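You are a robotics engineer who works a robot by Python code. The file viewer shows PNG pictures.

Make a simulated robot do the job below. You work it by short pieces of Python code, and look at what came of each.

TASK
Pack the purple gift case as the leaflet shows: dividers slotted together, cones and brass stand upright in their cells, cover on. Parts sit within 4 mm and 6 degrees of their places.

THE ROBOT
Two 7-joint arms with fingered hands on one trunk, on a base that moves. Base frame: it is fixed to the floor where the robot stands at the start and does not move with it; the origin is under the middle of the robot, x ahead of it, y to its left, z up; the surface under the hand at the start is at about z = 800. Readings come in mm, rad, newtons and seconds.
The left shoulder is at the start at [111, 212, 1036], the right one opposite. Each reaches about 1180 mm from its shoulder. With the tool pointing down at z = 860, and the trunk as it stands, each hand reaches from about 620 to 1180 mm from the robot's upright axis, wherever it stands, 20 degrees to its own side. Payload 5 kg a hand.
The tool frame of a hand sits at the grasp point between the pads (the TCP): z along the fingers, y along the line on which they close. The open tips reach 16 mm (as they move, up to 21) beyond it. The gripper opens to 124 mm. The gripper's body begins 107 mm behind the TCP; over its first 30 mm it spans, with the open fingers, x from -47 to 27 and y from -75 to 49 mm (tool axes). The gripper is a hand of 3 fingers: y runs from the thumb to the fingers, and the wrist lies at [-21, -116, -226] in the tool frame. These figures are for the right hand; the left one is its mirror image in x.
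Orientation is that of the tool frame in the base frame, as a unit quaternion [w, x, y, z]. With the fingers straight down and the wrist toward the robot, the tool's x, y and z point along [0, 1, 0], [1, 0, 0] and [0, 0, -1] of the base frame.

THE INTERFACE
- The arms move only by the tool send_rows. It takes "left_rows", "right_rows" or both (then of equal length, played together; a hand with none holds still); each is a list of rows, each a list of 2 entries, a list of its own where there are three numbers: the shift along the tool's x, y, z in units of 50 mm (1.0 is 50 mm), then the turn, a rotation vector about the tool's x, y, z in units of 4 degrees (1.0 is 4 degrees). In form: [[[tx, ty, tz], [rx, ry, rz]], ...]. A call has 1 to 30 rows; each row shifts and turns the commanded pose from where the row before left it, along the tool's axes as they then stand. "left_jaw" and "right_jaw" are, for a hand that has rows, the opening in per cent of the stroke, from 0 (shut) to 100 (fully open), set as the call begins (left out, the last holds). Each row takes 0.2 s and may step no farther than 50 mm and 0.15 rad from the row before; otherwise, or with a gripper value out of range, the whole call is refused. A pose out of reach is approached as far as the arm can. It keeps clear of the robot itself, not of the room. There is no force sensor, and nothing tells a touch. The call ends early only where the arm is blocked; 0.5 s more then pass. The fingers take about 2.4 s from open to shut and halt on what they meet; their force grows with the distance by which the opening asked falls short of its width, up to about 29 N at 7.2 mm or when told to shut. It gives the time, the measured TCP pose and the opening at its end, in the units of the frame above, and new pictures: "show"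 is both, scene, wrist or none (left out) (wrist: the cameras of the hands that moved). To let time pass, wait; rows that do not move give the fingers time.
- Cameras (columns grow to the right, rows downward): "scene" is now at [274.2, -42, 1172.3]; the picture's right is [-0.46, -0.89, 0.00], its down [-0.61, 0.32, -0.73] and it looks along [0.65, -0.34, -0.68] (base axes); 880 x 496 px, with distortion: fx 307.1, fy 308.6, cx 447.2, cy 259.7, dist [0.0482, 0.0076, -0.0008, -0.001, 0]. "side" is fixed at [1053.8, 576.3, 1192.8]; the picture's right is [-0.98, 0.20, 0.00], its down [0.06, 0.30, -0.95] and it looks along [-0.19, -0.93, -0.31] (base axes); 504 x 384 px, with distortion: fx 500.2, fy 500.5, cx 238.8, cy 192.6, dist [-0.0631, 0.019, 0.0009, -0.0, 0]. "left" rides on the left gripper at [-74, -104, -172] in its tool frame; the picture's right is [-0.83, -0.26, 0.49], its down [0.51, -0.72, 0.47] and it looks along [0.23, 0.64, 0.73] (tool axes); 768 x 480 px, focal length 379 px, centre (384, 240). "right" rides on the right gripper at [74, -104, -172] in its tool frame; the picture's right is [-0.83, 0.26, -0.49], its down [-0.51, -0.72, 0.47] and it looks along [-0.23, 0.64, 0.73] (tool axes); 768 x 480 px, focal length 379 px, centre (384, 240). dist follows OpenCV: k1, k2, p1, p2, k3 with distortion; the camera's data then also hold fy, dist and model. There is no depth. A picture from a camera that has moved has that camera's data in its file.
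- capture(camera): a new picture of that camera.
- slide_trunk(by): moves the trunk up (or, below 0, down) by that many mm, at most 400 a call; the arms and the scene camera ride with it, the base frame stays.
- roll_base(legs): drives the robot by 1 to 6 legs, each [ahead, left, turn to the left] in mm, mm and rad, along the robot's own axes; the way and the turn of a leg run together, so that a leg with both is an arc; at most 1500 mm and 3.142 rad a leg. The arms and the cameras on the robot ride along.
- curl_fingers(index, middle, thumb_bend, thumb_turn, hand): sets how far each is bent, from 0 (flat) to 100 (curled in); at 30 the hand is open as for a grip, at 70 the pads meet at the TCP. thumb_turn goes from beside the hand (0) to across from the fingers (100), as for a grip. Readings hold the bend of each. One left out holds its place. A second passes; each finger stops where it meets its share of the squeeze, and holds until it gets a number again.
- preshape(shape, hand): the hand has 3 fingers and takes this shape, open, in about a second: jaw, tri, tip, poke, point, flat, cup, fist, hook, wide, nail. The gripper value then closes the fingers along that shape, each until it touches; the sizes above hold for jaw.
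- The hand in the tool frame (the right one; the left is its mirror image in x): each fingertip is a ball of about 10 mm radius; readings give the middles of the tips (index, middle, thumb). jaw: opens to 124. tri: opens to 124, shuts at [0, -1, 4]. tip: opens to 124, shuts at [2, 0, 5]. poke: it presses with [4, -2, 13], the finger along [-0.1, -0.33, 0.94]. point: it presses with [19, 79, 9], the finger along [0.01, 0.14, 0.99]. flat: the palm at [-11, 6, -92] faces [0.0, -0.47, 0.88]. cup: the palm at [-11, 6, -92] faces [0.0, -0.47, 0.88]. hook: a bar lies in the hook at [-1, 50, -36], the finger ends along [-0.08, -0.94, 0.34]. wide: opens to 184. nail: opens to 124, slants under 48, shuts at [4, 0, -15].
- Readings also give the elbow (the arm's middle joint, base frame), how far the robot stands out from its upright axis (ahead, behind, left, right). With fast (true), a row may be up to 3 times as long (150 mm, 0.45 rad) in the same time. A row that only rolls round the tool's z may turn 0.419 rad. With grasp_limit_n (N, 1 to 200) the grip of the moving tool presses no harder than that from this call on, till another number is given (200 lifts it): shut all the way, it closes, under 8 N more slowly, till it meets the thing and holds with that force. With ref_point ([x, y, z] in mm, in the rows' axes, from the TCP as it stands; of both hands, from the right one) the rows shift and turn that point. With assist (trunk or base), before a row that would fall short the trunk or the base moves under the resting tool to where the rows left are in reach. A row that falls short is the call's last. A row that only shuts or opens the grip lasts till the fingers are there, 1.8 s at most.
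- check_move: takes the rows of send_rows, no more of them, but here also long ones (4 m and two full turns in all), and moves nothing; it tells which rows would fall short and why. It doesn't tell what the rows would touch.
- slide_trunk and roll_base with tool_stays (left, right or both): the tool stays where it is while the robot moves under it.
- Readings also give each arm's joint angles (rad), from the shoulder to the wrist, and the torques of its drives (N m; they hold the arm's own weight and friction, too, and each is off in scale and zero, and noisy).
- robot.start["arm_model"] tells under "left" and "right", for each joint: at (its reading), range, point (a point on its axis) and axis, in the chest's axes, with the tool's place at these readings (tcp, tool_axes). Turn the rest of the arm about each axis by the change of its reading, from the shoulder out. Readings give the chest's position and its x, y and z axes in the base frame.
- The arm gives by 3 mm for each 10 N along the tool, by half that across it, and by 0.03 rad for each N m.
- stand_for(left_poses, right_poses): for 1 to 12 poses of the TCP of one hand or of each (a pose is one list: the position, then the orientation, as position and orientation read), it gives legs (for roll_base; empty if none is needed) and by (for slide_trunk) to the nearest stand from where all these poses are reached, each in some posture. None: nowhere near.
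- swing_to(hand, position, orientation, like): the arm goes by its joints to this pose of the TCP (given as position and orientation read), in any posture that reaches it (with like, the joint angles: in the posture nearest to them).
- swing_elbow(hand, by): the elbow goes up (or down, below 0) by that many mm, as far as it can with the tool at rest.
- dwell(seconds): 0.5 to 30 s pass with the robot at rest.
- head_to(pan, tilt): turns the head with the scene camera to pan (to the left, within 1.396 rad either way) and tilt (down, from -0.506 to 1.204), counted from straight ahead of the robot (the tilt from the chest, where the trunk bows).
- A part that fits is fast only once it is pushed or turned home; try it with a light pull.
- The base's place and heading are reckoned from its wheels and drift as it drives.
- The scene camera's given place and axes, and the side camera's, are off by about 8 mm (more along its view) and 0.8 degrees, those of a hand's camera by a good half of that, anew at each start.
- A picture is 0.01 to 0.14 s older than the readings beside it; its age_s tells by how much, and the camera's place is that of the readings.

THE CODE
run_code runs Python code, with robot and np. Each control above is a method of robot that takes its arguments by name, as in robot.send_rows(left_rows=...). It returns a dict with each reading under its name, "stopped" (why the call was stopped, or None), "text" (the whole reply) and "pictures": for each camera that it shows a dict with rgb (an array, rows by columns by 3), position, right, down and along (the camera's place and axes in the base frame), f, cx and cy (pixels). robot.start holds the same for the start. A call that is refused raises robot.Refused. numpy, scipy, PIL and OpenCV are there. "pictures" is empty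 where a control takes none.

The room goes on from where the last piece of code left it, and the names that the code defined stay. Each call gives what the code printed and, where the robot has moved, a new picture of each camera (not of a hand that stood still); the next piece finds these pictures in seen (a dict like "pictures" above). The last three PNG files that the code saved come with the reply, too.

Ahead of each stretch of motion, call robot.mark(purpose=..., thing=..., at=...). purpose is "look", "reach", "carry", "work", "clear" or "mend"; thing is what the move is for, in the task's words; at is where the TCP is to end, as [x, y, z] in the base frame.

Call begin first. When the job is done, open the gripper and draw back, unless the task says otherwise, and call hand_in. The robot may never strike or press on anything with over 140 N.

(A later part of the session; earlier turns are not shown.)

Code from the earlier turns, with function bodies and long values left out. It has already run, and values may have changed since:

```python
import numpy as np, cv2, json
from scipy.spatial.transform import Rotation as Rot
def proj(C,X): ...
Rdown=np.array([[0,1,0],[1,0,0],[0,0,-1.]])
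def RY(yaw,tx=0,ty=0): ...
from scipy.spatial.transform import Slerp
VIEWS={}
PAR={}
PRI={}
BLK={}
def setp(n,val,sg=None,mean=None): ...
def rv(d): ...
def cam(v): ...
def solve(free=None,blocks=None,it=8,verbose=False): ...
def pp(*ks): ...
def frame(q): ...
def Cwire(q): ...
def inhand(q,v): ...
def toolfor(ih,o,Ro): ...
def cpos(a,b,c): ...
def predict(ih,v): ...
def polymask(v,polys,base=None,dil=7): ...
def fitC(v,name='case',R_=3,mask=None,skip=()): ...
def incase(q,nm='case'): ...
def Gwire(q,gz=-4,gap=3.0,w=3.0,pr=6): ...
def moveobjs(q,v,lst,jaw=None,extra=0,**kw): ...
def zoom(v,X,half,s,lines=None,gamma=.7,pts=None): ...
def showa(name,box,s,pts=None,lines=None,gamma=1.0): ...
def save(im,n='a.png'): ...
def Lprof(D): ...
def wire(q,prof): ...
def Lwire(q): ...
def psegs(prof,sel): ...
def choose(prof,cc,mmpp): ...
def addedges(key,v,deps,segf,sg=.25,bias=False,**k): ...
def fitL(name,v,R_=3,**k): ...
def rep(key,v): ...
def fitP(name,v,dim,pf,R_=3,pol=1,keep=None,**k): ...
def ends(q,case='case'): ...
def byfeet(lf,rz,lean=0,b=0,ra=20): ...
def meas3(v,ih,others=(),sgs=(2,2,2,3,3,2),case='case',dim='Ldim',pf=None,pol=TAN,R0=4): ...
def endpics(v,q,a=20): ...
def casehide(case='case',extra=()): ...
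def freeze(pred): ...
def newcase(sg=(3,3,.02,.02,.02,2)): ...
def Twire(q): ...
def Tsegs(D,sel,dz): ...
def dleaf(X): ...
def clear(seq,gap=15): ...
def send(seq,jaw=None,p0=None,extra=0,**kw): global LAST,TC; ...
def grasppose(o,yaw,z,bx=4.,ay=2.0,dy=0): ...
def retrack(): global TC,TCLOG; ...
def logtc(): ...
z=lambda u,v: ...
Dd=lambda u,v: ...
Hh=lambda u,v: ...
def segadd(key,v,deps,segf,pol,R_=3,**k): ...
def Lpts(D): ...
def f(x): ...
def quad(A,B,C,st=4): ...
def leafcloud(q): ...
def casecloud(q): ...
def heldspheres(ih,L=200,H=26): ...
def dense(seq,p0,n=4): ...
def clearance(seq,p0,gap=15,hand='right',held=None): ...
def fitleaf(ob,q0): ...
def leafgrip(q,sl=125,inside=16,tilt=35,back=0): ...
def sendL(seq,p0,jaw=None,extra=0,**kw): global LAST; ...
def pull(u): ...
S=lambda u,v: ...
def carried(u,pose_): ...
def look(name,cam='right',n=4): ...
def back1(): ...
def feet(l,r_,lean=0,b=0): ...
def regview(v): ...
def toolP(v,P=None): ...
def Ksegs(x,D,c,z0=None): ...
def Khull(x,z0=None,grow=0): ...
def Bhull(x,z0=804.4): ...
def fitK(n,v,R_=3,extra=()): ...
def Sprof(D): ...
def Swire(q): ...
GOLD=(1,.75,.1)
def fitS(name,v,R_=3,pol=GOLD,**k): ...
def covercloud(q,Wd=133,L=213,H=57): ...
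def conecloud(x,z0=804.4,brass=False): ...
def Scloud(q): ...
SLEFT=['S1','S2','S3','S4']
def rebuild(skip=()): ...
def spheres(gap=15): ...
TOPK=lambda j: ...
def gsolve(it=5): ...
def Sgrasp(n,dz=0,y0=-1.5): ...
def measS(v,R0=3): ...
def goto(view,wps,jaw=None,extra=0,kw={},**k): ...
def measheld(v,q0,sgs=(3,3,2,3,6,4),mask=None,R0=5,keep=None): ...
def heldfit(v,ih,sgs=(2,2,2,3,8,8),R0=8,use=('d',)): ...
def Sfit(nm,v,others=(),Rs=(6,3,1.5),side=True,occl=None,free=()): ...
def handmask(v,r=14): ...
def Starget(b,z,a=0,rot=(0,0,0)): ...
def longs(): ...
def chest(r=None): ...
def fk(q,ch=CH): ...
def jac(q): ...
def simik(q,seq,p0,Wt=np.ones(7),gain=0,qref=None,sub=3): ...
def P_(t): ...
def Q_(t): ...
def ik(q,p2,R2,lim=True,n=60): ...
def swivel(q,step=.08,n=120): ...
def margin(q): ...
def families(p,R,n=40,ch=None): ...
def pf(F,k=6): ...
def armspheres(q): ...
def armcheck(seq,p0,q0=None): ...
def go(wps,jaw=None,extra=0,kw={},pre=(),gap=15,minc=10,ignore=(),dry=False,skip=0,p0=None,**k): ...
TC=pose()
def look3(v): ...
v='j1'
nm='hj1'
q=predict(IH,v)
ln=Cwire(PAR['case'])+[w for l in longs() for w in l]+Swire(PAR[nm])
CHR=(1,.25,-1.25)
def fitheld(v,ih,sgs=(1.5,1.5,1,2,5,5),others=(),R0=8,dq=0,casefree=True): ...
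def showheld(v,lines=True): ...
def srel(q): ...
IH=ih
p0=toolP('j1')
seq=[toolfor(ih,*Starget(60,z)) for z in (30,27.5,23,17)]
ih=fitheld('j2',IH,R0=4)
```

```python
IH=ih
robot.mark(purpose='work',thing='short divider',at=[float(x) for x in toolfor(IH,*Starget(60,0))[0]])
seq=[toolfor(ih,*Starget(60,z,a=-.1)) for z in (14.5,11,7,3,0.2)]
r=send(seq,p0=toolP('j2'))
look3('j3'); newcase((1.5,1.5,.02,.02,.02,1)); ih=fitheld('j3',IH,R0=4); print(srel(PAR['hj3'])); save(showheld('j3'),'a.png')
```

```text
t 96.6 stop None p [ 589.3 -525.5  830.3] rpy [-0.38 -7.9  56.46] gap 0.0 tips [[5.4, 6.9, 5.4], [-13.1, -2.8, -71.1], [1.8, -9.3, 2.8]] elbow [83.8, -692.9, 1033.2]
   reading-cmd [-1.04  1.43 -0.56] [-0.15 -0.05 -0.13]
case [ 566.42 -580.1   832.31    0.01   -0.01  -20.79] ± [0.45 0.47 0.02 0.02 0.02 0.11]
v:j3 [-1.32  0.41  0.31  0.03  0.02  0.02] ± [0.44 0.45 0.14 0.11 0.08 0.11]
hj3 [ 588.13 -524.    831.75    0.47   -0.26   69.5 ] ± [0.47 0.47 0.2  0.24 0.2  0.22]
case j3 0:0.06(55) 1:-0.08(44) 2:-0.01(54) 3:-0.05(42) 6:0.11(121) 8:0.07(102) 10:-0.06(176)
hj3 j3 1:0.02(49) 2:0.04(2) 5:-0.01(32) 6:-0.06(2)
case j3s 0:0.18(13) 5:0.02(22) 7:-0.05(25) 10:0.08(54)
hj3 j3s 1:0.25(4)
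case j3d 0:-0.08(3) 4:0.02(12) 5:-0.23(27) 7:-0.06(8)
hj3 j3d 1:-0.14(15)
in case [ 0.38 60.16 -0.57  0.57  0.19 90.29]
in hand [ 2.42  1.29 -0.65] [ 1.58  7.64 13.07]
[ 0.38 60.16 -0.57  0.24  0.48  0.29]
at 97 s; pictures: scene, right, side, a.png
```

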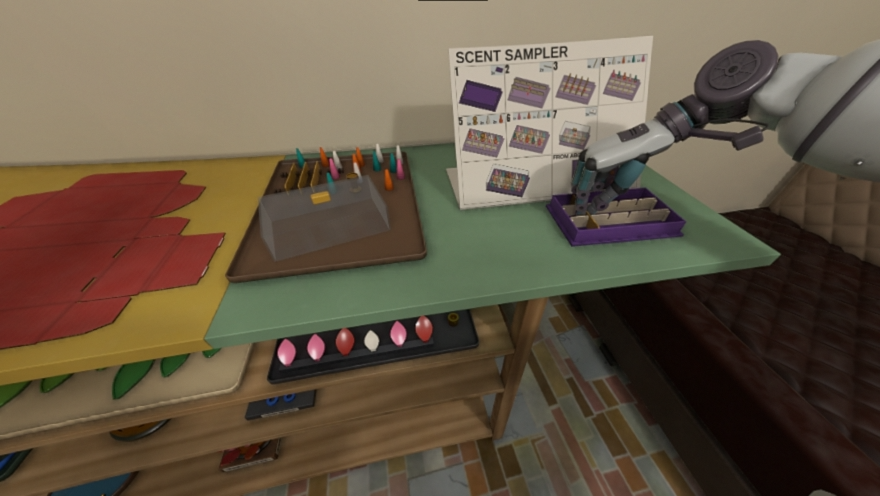

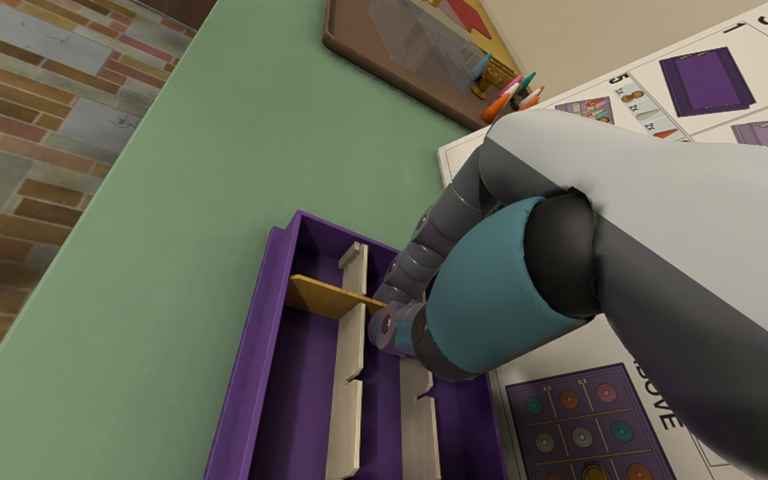

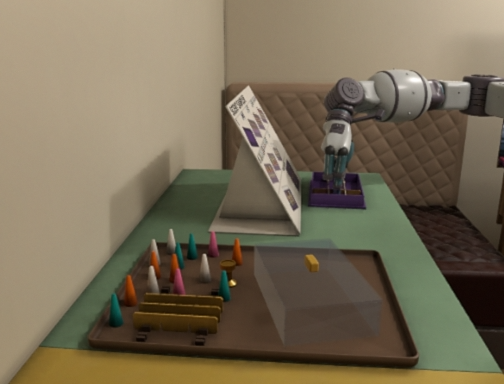

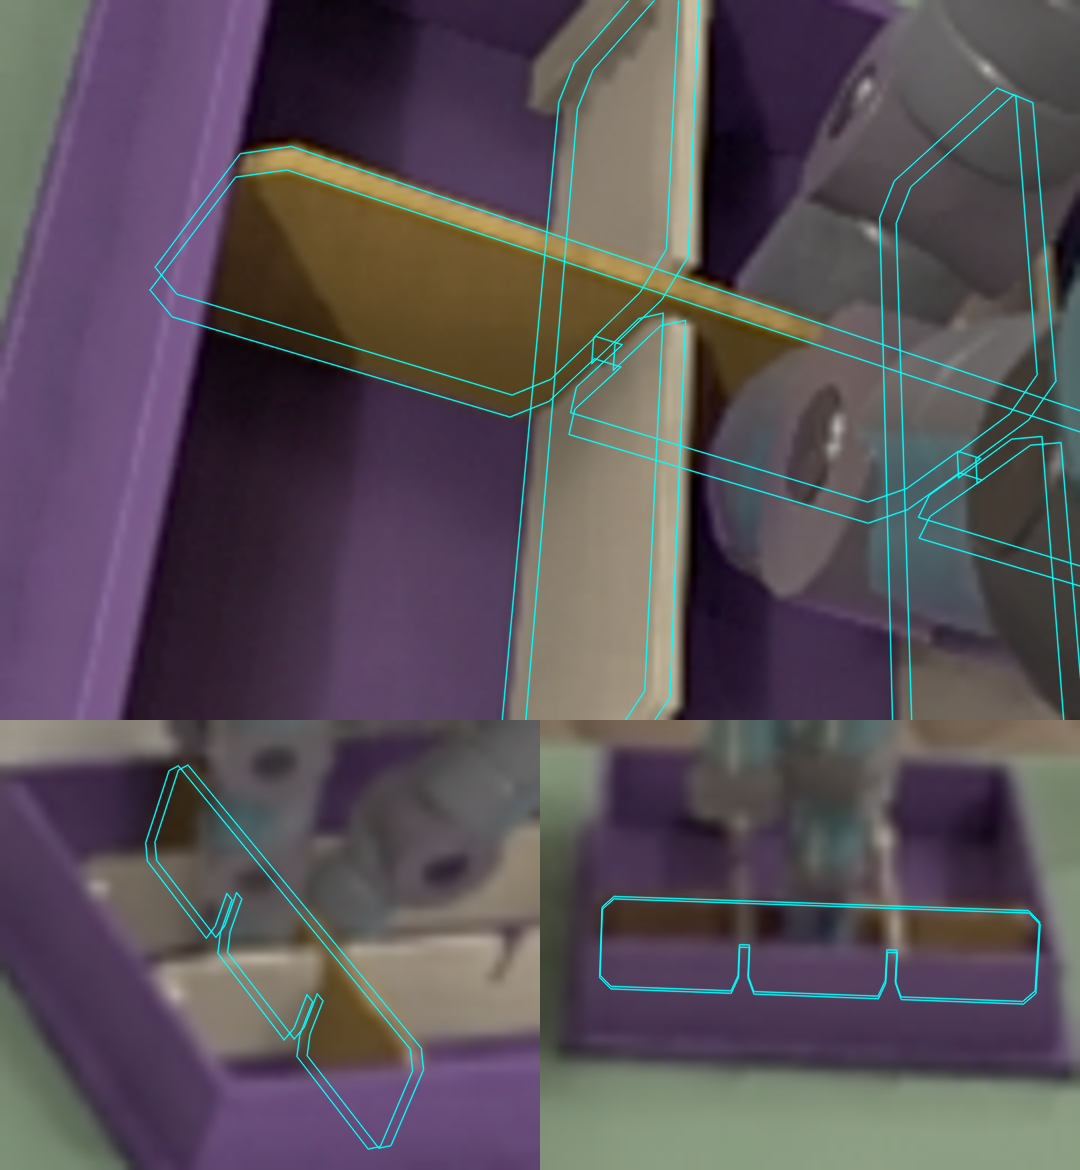

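```python
HELD=None; rebuild(skip=('S2',))
hp=Sgrasp('S2',15)
up=(TC[0]+[0,0,45],TC[1])
wps=[up,(np.array([625,-320,925.]),RY(62)),(np.array([790,-130,935.]),RY(68)),(hp[0]+[-10,0,62],hp[1]),hp]
seq,qq=go(wps,dry=True,skip=2); print(qq)
robot.mark(purpose='clear',thing='short divider',at=[float(x) for x in up[0]])
r=send([TC],jaw=7)
robot.mark(purpose='reach',thing='short divider',at=[float(x) for x in Sgrasp('S2',0)[0]])
r=go(wps,skip=2,minc=5); logtc()
measS('k0')
save(showa('k0',(200,180,500,420),4,lines=[w for n in SLEFT for w in Swire(PAR[n])],gamma=.7),'a.png')
```

```text
rows 22 {'leaflet': 91, 'case': 28, 'cover': 43, 'cones': 49, 'rack': 4, 'wall': 85} 
 arm {'near': 'leaflet', 'clear': 78, 'margin': 0.47, 'err': 0.0, 'dq': 0.26, 'elbow_z': 1035, 'q': array([ 2.25,  0.19, -1.44,  0.56,  1.98, -1.25, -0.97])}
[ 2.25  0.19 -1.44  0.56  1.98 -1.25 -0.97]
t 98.1 stop None p [ 589.3 -525.5  830.4] rpy [-0.22 -7.97 56.34] gap 9.5 tips [[2.9, 14.5, 4.8], [-13.0, -4.4, -59.2], [0.7, -15.2, 3.6]] elbow [83.8, -692.9, 1033.2]
   reading-cmd [-1.04  1.43 -0.46] [-0.    0.04 -0.23]
rows 22 {'leaflet': 91, 'case': 28, 'cover': 43, 'cones': 49, 'rack': 4, 'wall': 85} 
 arm {'near': 'leaflet', 'clear': 78, 'margin': 0.47, 'err': 0.0, 'dq': 0.26, 'elbow_z': 1035, 'q': array([ 2.25,  0.19, -1.44,  0.56,  1.98, -1.25, -0.97])}
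Traceback (most recent call last):
  File "code91", line 9, in <module>
    r=go(wps,skip=2,minc=5); logtc()
  File "code79", line 23, in go
    assert not bad,(bad,c)
           ^^^^^^^
AssertionError: (['rack'], {'leaflet': array([ 74,  79,  91, 104, 114, 124, 133, 136, 129, 126, 128, 136, 136, 130, 127, 127, 134, 150, 172, 194, 202, 202]), 'case': array([ 11,  18,  28,  40,  51,  80, 115, 150, 185, 219, 254, 290, 326, 360, 385, 406, 429, 451, 475, 494, 489, 487]), 'cover': array([350, 349, 321, 284, 249, 216, 183, 148, 114,  82,  60,  57,  58,  46,  43,  48,  48,  59,  84, 108, 119, 119]), 'cones': array([386, 388, 368, 339, 312, 289, 269, 244, 218, 194, 173, 160, 147, 125, 101,  78,  57,  54,  59,  62,  53,  49]), 'rack': array([549, 550, 525, 492, 460, 430, 399, 365, 329, 293, 260, 226, 193, 158, 124,  95,  76,  68,  61,  33,  11,   4]), 'wall': array([391, 391, 391, 393, 394, 396, 397, 387, 370, 351, 333, 315, 295, 268, 237, 205, 173, 141, 109,  90,  87,  85])})
at 98 s; pictures: scene, right, side
```

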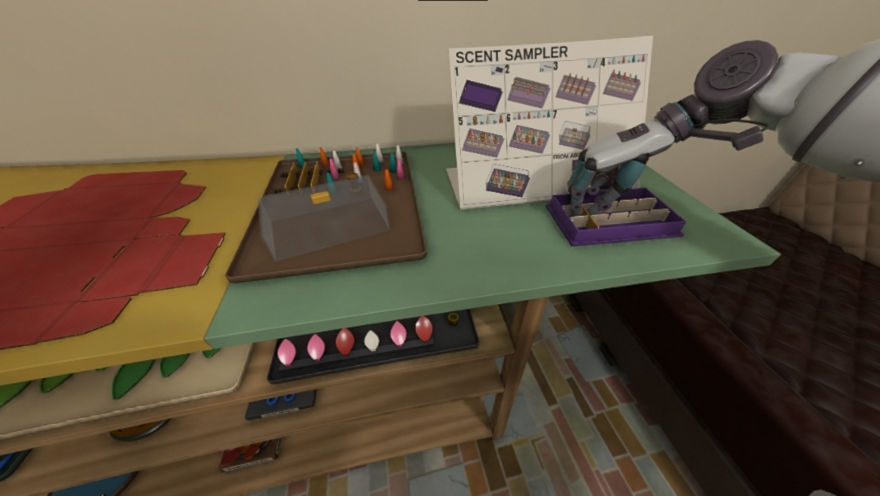

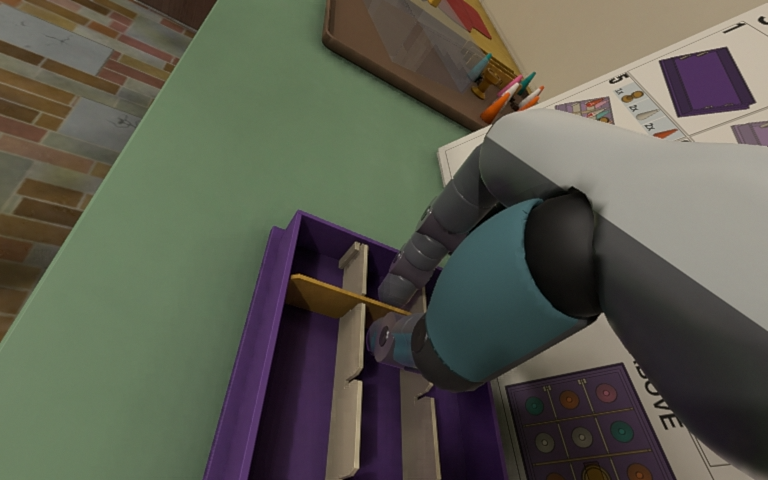

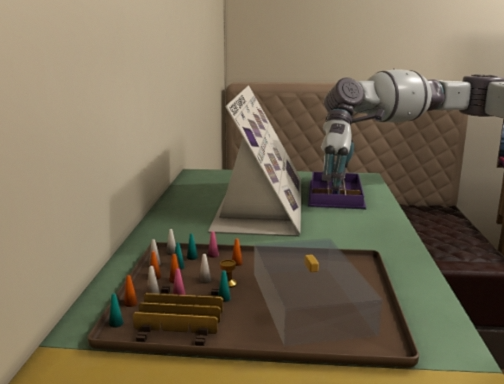

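```python
r=go(wps,skip=2,minc=3,gap=10); logtc()
measS('k0')
save(showa('k0',(200,180,500,420),4,lines=[w for n in SLEFT for w in Swire(PAR[n])],gamma=.7),'a.png')
```

```text
rows 22 {'leaflet': 91, 'case': 28, 'cover': 44, 'cones': 51, 'rack': 5, 'wall': 85} 
 arm {'near': 'leaflet', 'clear': 78, 'margin': 0.47, 'err': 0.0, 'dq': 0.26, 'elbow_z': 1035, 'q': array([ 2.25,  0.19, -1.44,  0.56,  1.98, -1.25, -0.97])}
t 103.1 stop None p [1026.1  -26.4  843.9] rpy [ 0.21  0.15 72.51] gap 9.1 tips [[2.9, 14.5, 4.8], [-12.3, -4.3, -56.7], [-0.6, -14.8, 3.3]] elbow [587.7, -268.2, 1042.9]
   reading-cmd [-0.32  0.78 -1.83] [-0.08  0.24  0.03]
   q [2.269, 0.194, -1.497, 0.562, 2.037, -1.241, -0.97]
v:k0 [-0.97  0.47 -0.79 -0.3   0.4   0.06] ± [0.04 0.04 0.09 0.08 0.05 0.02]
S2 k0 1:0.08(54) 2:-0.21(2) 3:0.10(10)
in tool [array([-0.75, -1.  , 13.72]), array([ -0.67, -27.94,  14.19])] rpy [ 0.41  0.7  72.62]
at 103 s; pictures: scene, right, side, a.png
```

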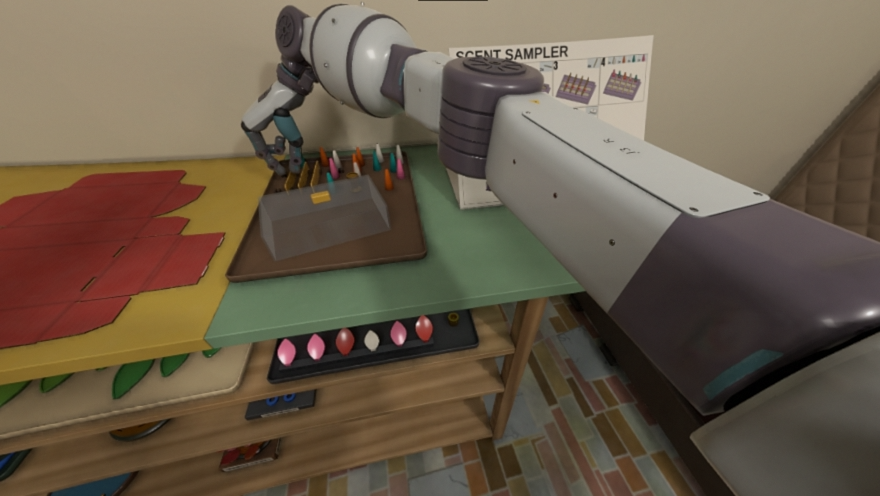

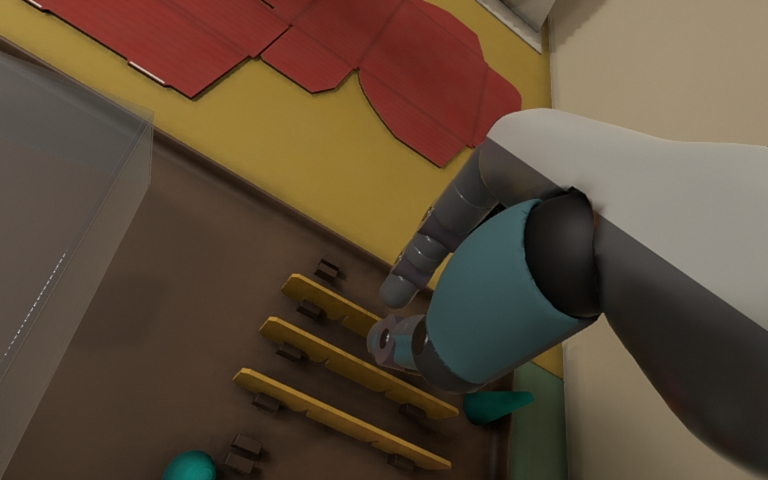

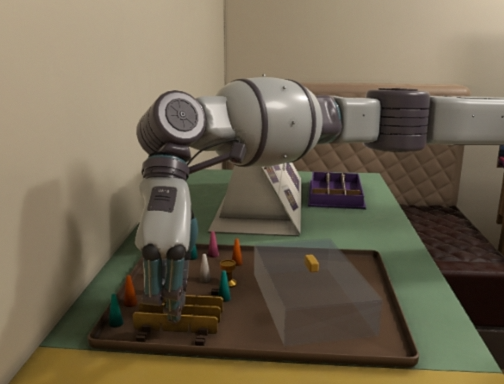

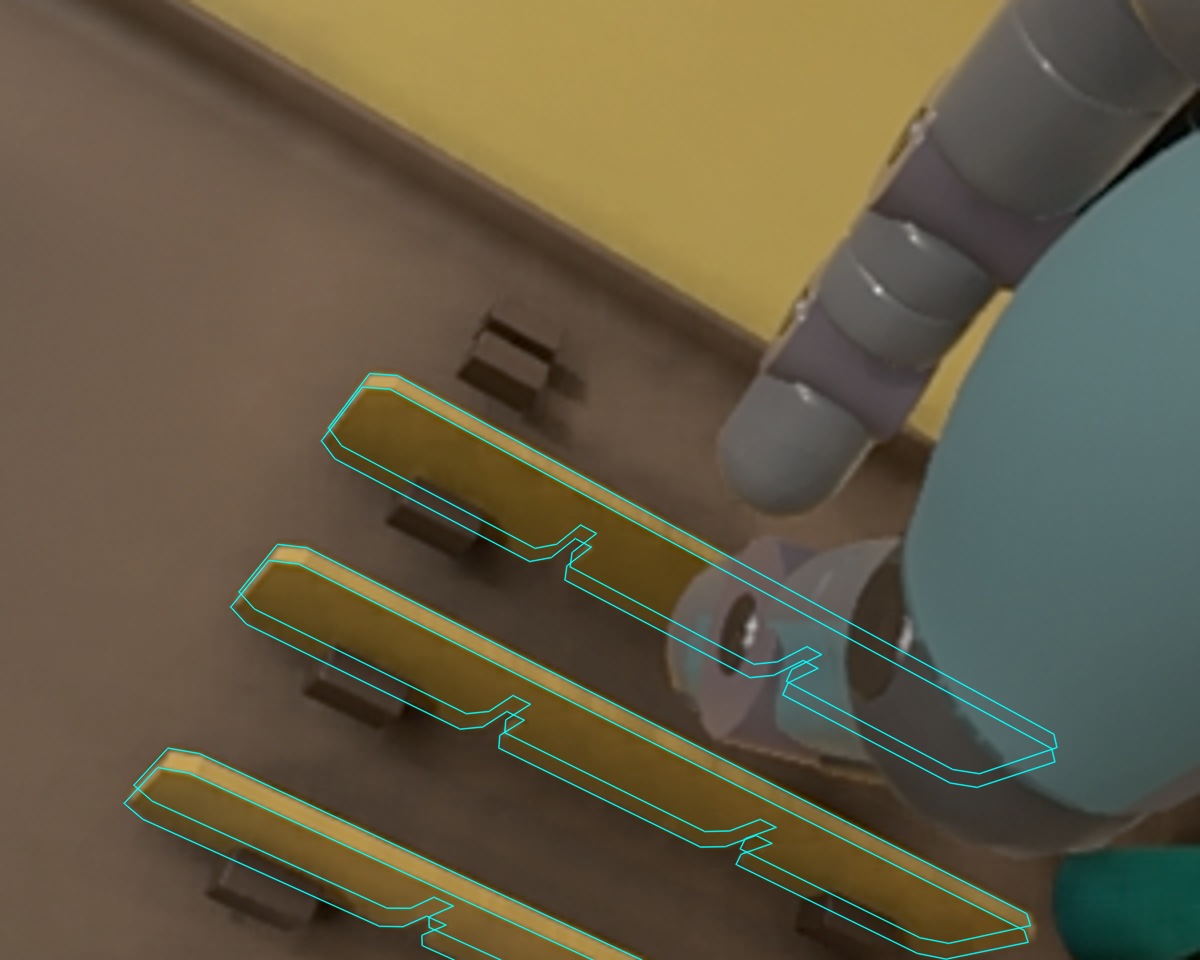

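```python
r=goto('k0',[Sgrasp('S2',0)],v=10,acc=8)
r=send([TC],jaw=0,grasp_limit_n=15)
measS('k1')
save(showa('k1',(200,180,500,420),4,lines=[w for n in SLEFT for w in Swire(PAR[n])],gamma=.7),'a.png')
```

```text
t 104.1 stop None p [1028.2  -27.   831.3] rpy [-0.58 -0.78 72.51] gap 9.1 tips [[2.9, 14.5, 4.8], [-12.3, -4.3, -56.7], [-0.6, -14.8, 3.3]] elbow [584.0, -272.6, 1037.2]
   reading-cmd [ 0.16 -0.12  0.92] [ 0.06 -0.33  0.11]
t 105.4 stop None p [1028.3  -26.6  831.3] rpy [-0.58 -0.78 72.51] gap 0.0 tips [[3.7, 6.3, 5.0], [-12.9, -4.8, -62.9], [-0.2, -9.5, 3.3]] elbow [584.0, -272.6, 1037.2]
   reading-cmd [0.26 0.28 0.92] [ 0.06 -0.33  0.11]
v:k1 [-0.8  -0.36 -0.52 -0.45  0.05  0.  ] ± [0.04 0.03 0.09 0.08 0.04 0.02]
S2 k1 1:0.65(54) 2:-0.17(3) 3:0.11(11)
in tool [array([ 2.64, -1.79, -0.26]), array([  2.66, -28.73,  -0.22])] rpy [-0.66 -0.19 72.5 ]
at 105 s; pictures: scene, right, side, a.png
```

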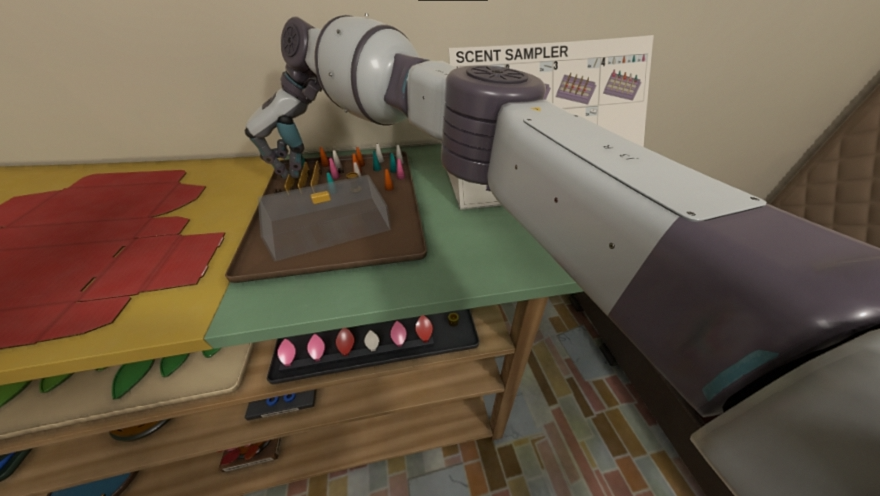

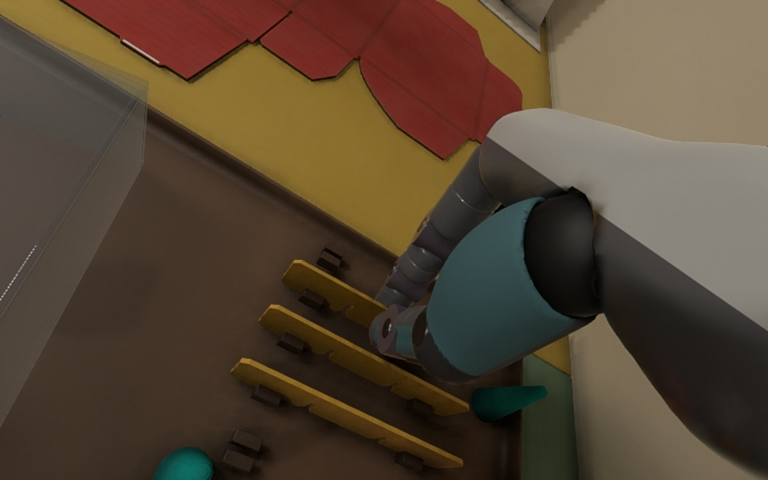

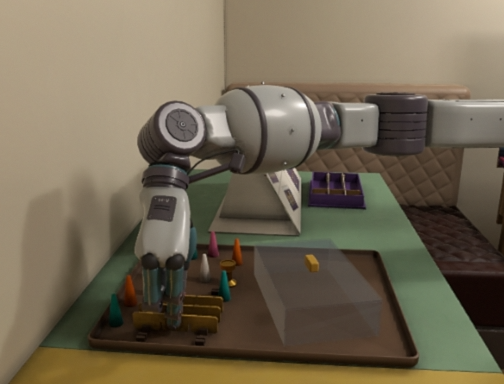

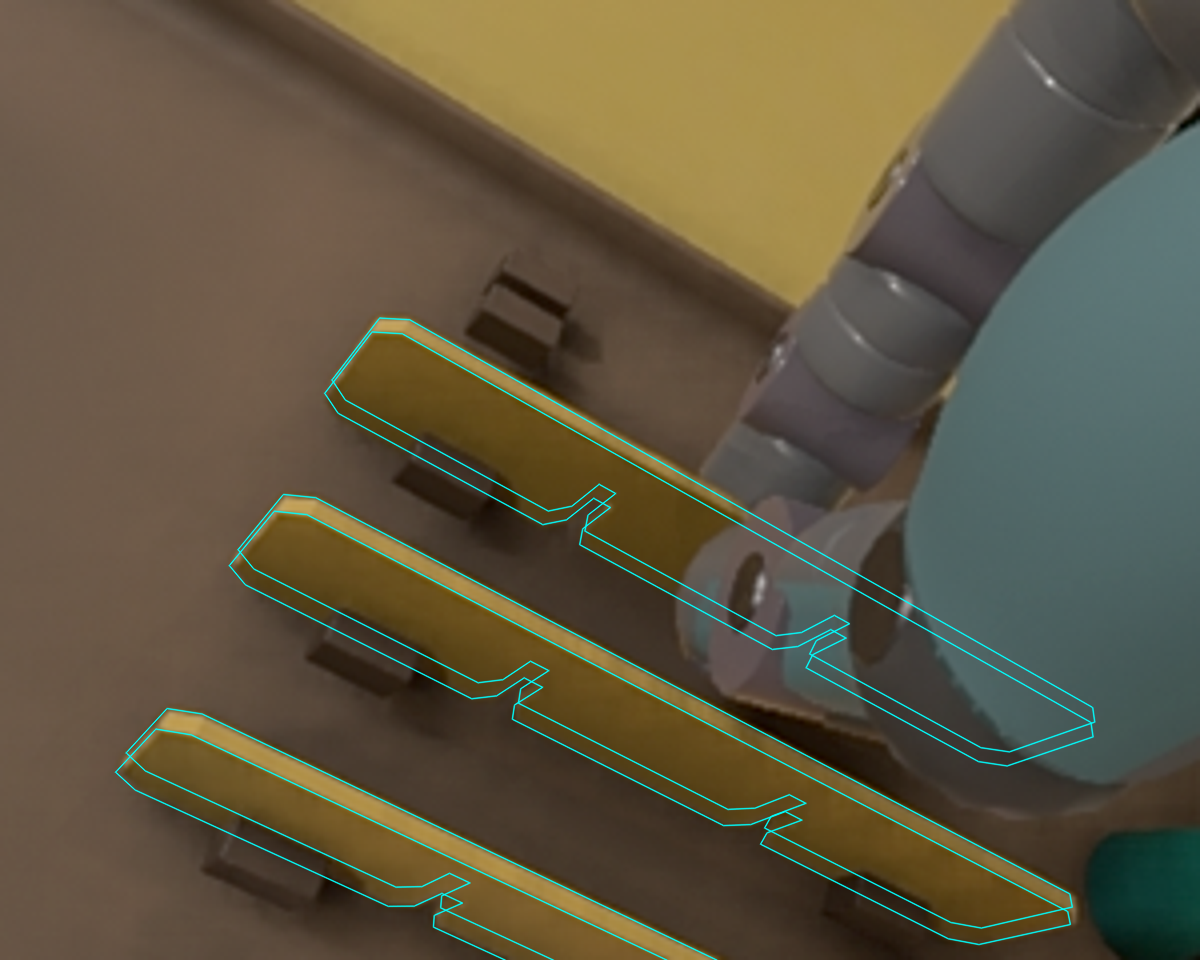

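```python
IH0=(np.array([2.6,0.3,-1.5]),Rdown.T@rv([0.5,6.5,13.3]))
def carryS(n,b,ih,z=36,dry=False):
    global HELD
    HELD=heldspheres(ih,119,26)
    if n in SLEFT: SLEFT.remove(n)
    rebuild()
    tp=toolfor(ih,*Starget(b,z)); p,R=TC
    pre=[(p+[0,0,dz],R) for dz in (5,15,32)]
    Rm=Slerp([0,1],Rot.from_matrix([R,tp[1]]))
    wps=[(p+[-8,0,88],R),(np.array([790,-130,940.]),Rm(.3).as_matrix()),(np.array([610,-310,930.]),Rm(.7).as_matrix()),(tp[0]+[0,0,25],tp[1]),tp]
    if not dry: robot.mark(purpose='carry',thing='short divider',at=[float(x) for x in toolfor(ih,*Starget(b,0))[0]])
    return go(wps,pre=pre,skip=3,minc=5,gap=3,dry=dry)
r=carryS('S2',20,IH0); logtc()
def placed(bs): return [Swire(np.r_[cpos(0,b,0),0,0,PAR['case'][5]+90]) for b in bs]
look3('k2'); ih=fitheld('k2',IH0,others=placed([60])); print(srel(PAR['hk2'])); save(showheld('k2'),'a.png')
```

```text
rows 26 {'leaflet': 43, 'case': 9, 'cover': 31, 'cones': 31, 'rack': 15, 'wall': 86} 
 arm {'near': 'leaflet', 'clear': 80, 'margin': 0.42, 'err': 0.0, 'dq': 0.26, 'elbow_z': 1032, 'q': array([ 2.36,  1.72, -1.58,  1.8 ,  2.19, -1.21, -0.98])}
t 111.0 stop None p [ 576.5 -563.7  866.3] rpy [ 0.05 -6.46 56.1 ] gap 0.0 tips [[3.7, 6.3, 5.0], [-13.0, -2.8, -71.2], [-0.2, -9.5, 3.3]] elbow [76.7, -687.8, 1030.4]
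   reading-cmd [ 0.91 -0.73 -0.48] [-0.16 -0.13  0.2 ]
   q [2.26, 1.721, -1.487, 1.798, 2.208, -1.206, -0.99]
case [ 566.42 -580.11  832.31    0.02   -0.02  -20.79] ± [0.04 0.06 0.02 0.02 0.02 0.04]
v:k2 [ 0.9  -0.72 -0.13  0.09  0.03 -0.01] ± [0.12 0.26 0.12 0.09 0.08 0.05]
hk2 [ 574.16 -561.66  866.95   -0.41    3.32   68.72] ± [0.15 0.28 0.16 0.16 0.62 0.12]
case k2 0:0.15(38) 1:0.04(54) 2:0.18(39) 3:0.03(52) 6:0.15(151) 8:0.04(141) 10:-0.08(164)
hk2 k2 3:0.01(13) 4:0.26(2) 5:-0.14(27) 6:0.48(2) 10:-0.07(1) 11:0.02(12)
case k2s 0:0.22(21) 5:-0.02(23) 7:-0.06(25) 10:0.17(54)
hk2 k2s 1:-0.06(5) 3:0.18(4) 5:0.00(7) 11:-0.06(4) 19:0.23(3)
case k2d 0:-0.04(3) 4:0.10(12) 5:-0.15(27)
hk2 k2d 1:-0.35(11) 3:-0.78(2) 5:-0.01(6) 11:-0.01(6) 17:-0.07(6) 19:-0.35(2)
in case [ 0.7  20.01 34.63 -2.92  2.33 89.48]
in hand [ 2.28  0.27 -0.28] [-0.28  9.79 12.63]
[ 0.7  20.01 34.63 -3.35 -0.38 -0.5 ]
at 111 s; pictures: scene, right, side, a.png
```

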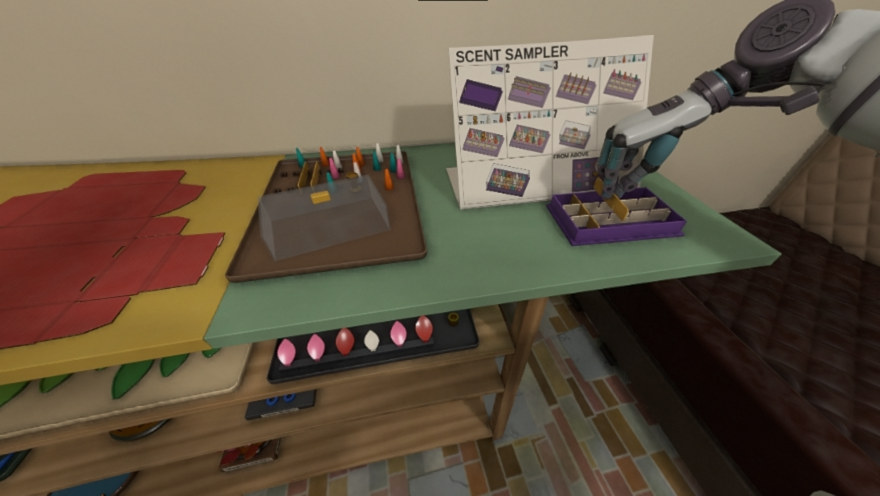

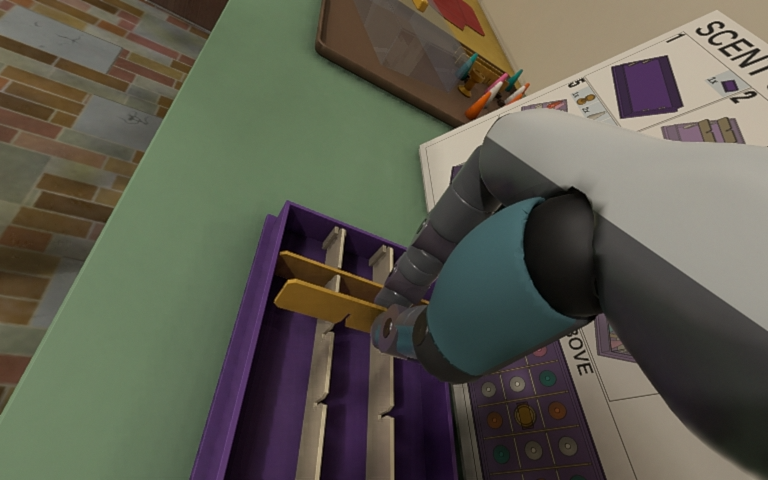

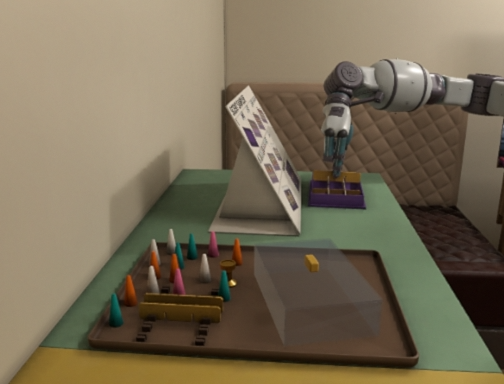

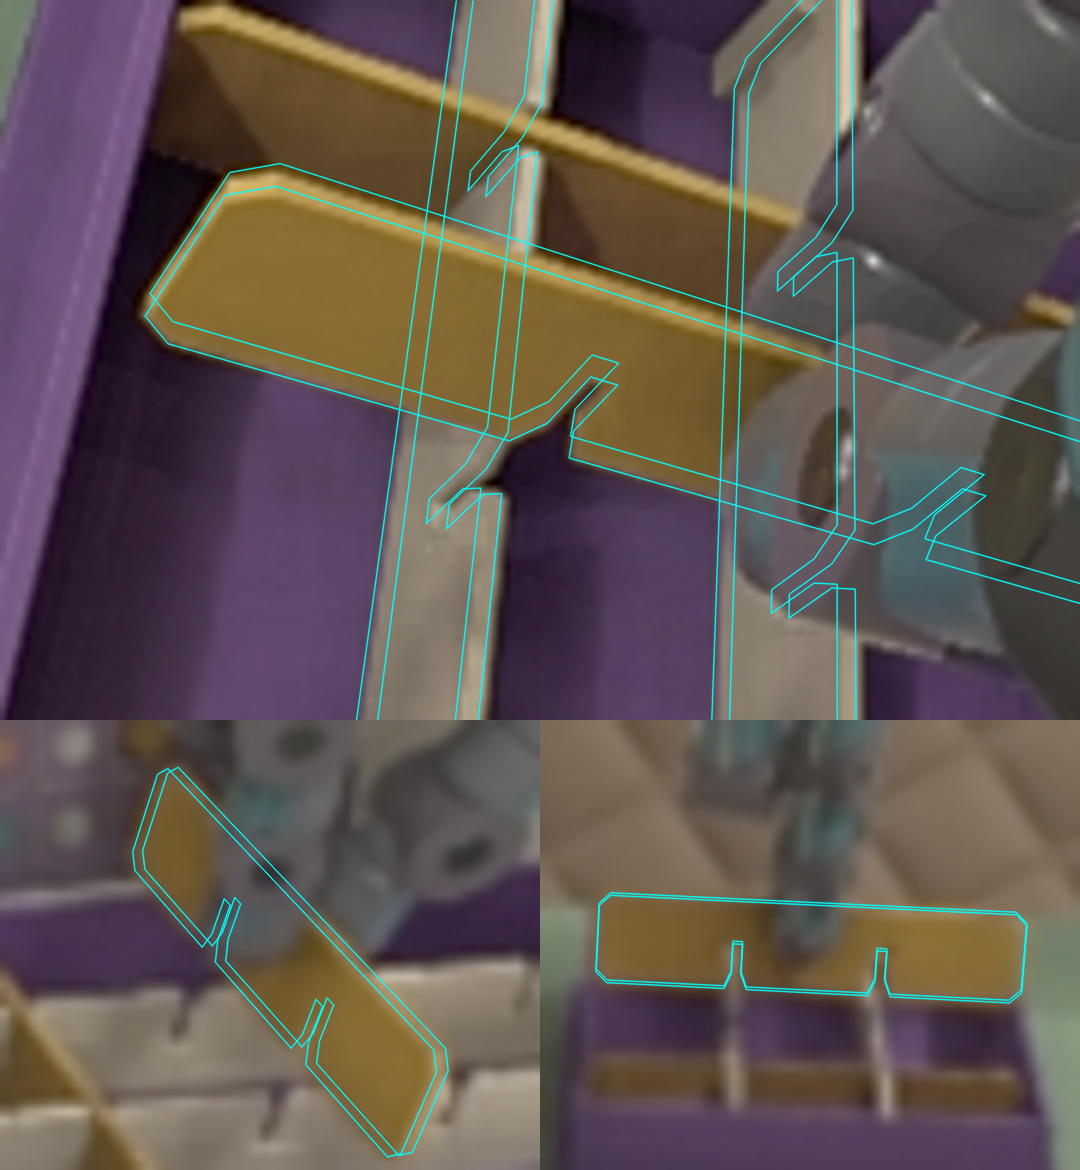

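```python
def fitheld(v,ih,sgs=(1.5,1.5,1,2,5,5),others=(),R0=8,dq=0,casefree=True):
    nm='h'+v; setp(nm,predict(ih,v)+dq,sgs)
    for k in [k for k in BLK if k[0]==nm]: BLK.pop(k)
    for R_,pol in ((R0,CHR),(3,CHR),(1.5,GOLD),(1.2,GOLD)):
        ws=[Swire(PAR[nm])]+list(others)
        fitC(v,R_=min(R_,4),mask=polymask(v,ws))
        for u in (v+'s',v+'d'): fitC(u,R_=min(R_,2),skip=(2,3,8,9,1,6),mask=polymask(u,ws,base=handmask(u),dil=3))
        fitS(nm,v,R_,pol=pol,occl=casehide())
        for u in (v+'s',v+'d'): fitS(nm,u,min(R_,2.5),pol=CHR,occl=casehide(),mask=polymask(u,others,base=handmask(u),dil=1),minc=6)
        solve(free=[nm,'v:'+v,'v:'+v+'s','v:'+v+'d']+['case']*casefree)
    pp('case','v:'+v,nm)
    for u in (v,v+'s',v+'d'): rep(nm,u)
    rep('case',v)
    print('rel',srel(PAR[nm])); ih=inhand(PAR[nm],v); print('in hand',ih[0],np.degrees(Rot.from_matrix(Rdown@ih[1]).as_rotvec()))
    return ih
ih=fitheld('k2',IH0,others=placed([60]),R0=5); save(showheld('k2'),'a.png')
```

```text
case [ 566.42 -580.11  832.31    0.02   -0.02  -20.78] ± [0.04 0.06 0.02 0.02 0.02 0.04]
v:k2 [ 0.96 -0.62 -0.15  0.05  0.07 -0.02] ± [0.12 0.26 0.12 0.09 0.08 0.05]
hk2 [ 573.73 -562.45  866.94   -0.61    1.12   68.53] ± [0.1  0.19 0.16 0.15 0.17 0.11]
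hk2 k2 1:-0.09(50) 2:0.08(3) 3:0.02(13) 4:0.12(2) 5:-0.12(27) 6:0.47(2) 10:-0.16(1) 11:-0.02(12)
hk2 k2s 1:-0.28(5) 3:0.04(4) 5:-0.21(7) 11:-0.13(4) 19:0.45(3)
hk2 k2d 1:-0.35(11) 3:-0.78(2) 5:-0.07(6) 11:-0.04(6) 17:-0.05(6) 19:-0.33(2)
case k2 0:0.15(38) 1:0.04(54) 2:0.19(39) 3:0.02(52) 6:0.14(150) 8:0.05(139) 10:-0.05(164)
rel [ 0.58 19.12 34.63 -1.14 -0.59 -0.69]
in hand [ 2.19 -0.75 -0.41] [-0.26  7.51 12.45]
at 111 s; pictures: a.png
```

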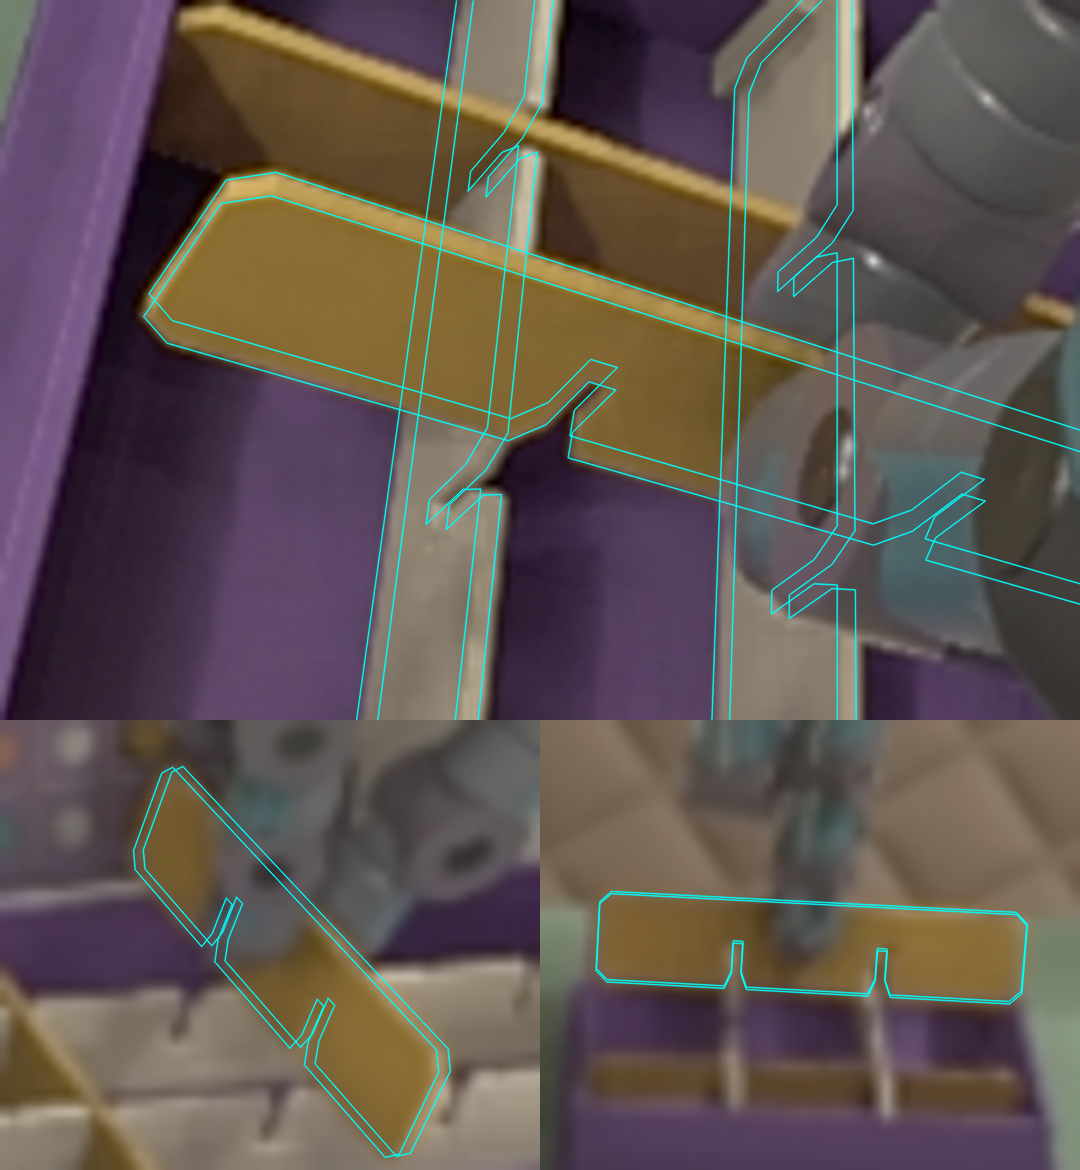

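```python
def insertS(v,v2,v3,ih,b,others):
    robot.mark(purpose='work',thing='short divider',at=[float(x) for x in toolfor(ih,*Starget(b,0))[0]])
    send([toolfor(ih,*Starget(b,z,a=.2)) for z in (30.5,27.5,23,17)],p0=toolP(v))
    look3(v2); ih2=fitheld(v2,ih,R0=4,others=others); e=srel(PAR['h'+v2]); save(showheld(v2),'a.png')
    assert abs(e[2]-17)<2 and abs(e[0])<1.5 and abs(e[1]-b)<2.5 and np.abs(e[3:]).max()<2.5, e
    send([toolfor(ih2,*Starget(b,z,a=.2)) for z in (14.5,11,7,3,0.2)],p0=toolP(v2))
    look3(v3); newcase((1.5,1.5,.02,.02,.02,1)); ih3=fitheld(v3,ih2,R0=4,others=others); save(showheld(v3),'b.png')
    return ih3
ih=insertS('k2','k3','k4',ih,20,placed([60]))
```

```text
t 112.2 stop None p [ 575.8 -562.4  849.5] rpy [ 1.28 -7.4  56.35] gap 0.0 tips [[4.9, 5.7, 4.8], [-13.0, -2.8, -71.2], [0.9, -10.9, 3.1]] elbow [75.9, -689.7, 1035.0]
   reading-cmd [-0.31 -0.09  0.56] [ 0.05  0.27 -0.14]
case [ 566.42 -580.11  832.31    0.03   -0.02  -20.78] ± [0.03 0.05 0.02 0.02 0.02 0.02]
v:k3 [ 0.99 -0.93  0.46  0.05  0.05 -0.01] ± [0.12 0.26 0.12 0.09 0.07 0.04]
hk3 [ 573.96 -561.5   849.95    5.79    1.17   70.06] ± [0.09 0.19 0.16 0.16 0.17 0.12]
hk3 k3 1:-0.04(45) 2:0.12(3) 3:0.00(8) 5:-0.09(34) 10:-0.48(1) 11:-0.01(11)
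hk3 k3s 1:-0.10(6) 3:0.17(4) 5:-0.02(6) 17:-0.57(1) 19:0.10(2)
hk3 k3d 1:-0.43(16) 3:-0.55(1) 5:-0.46(6) 11:-0.95(2)
case k3 0:0.23(38) 1:0.05(54) 2:0.26(36) 3:0.05(52) 6:0.16(158) 8:0.06(131) 10:0.00(173)
rel [ 0.46 20.08 17.63 -1.23  5.8   0.84]
in hand [ 2.47  0.15 -0.37] [ 5.22  9.38 13.21]
Traceback (most recent call last):
  File "code96", line 9, in <module>
    ih=insertS('k2','k3','k4',ih,20,placed([60]))
  File "code96", line 5, in insertS
    assert abs(e[2]-17)<2 and abs(e[0])<1.5 and abs(e[1]-b)<2.5 and np.abs(e[3:]).max()<2.5, e
           ^^^^^^^^^^^^^^^^^^^^^^^^^^^^^^^^^^^^^^^^^^^^^^^^^^^^^^^^^^^^^^^^^^^^^^^^^^^^^^^^
AssertionError: [ 0.46 20.08 17.63 -1.23  5.8   0.84]
at 112 s; pictures: scene, right, side, a.png
```

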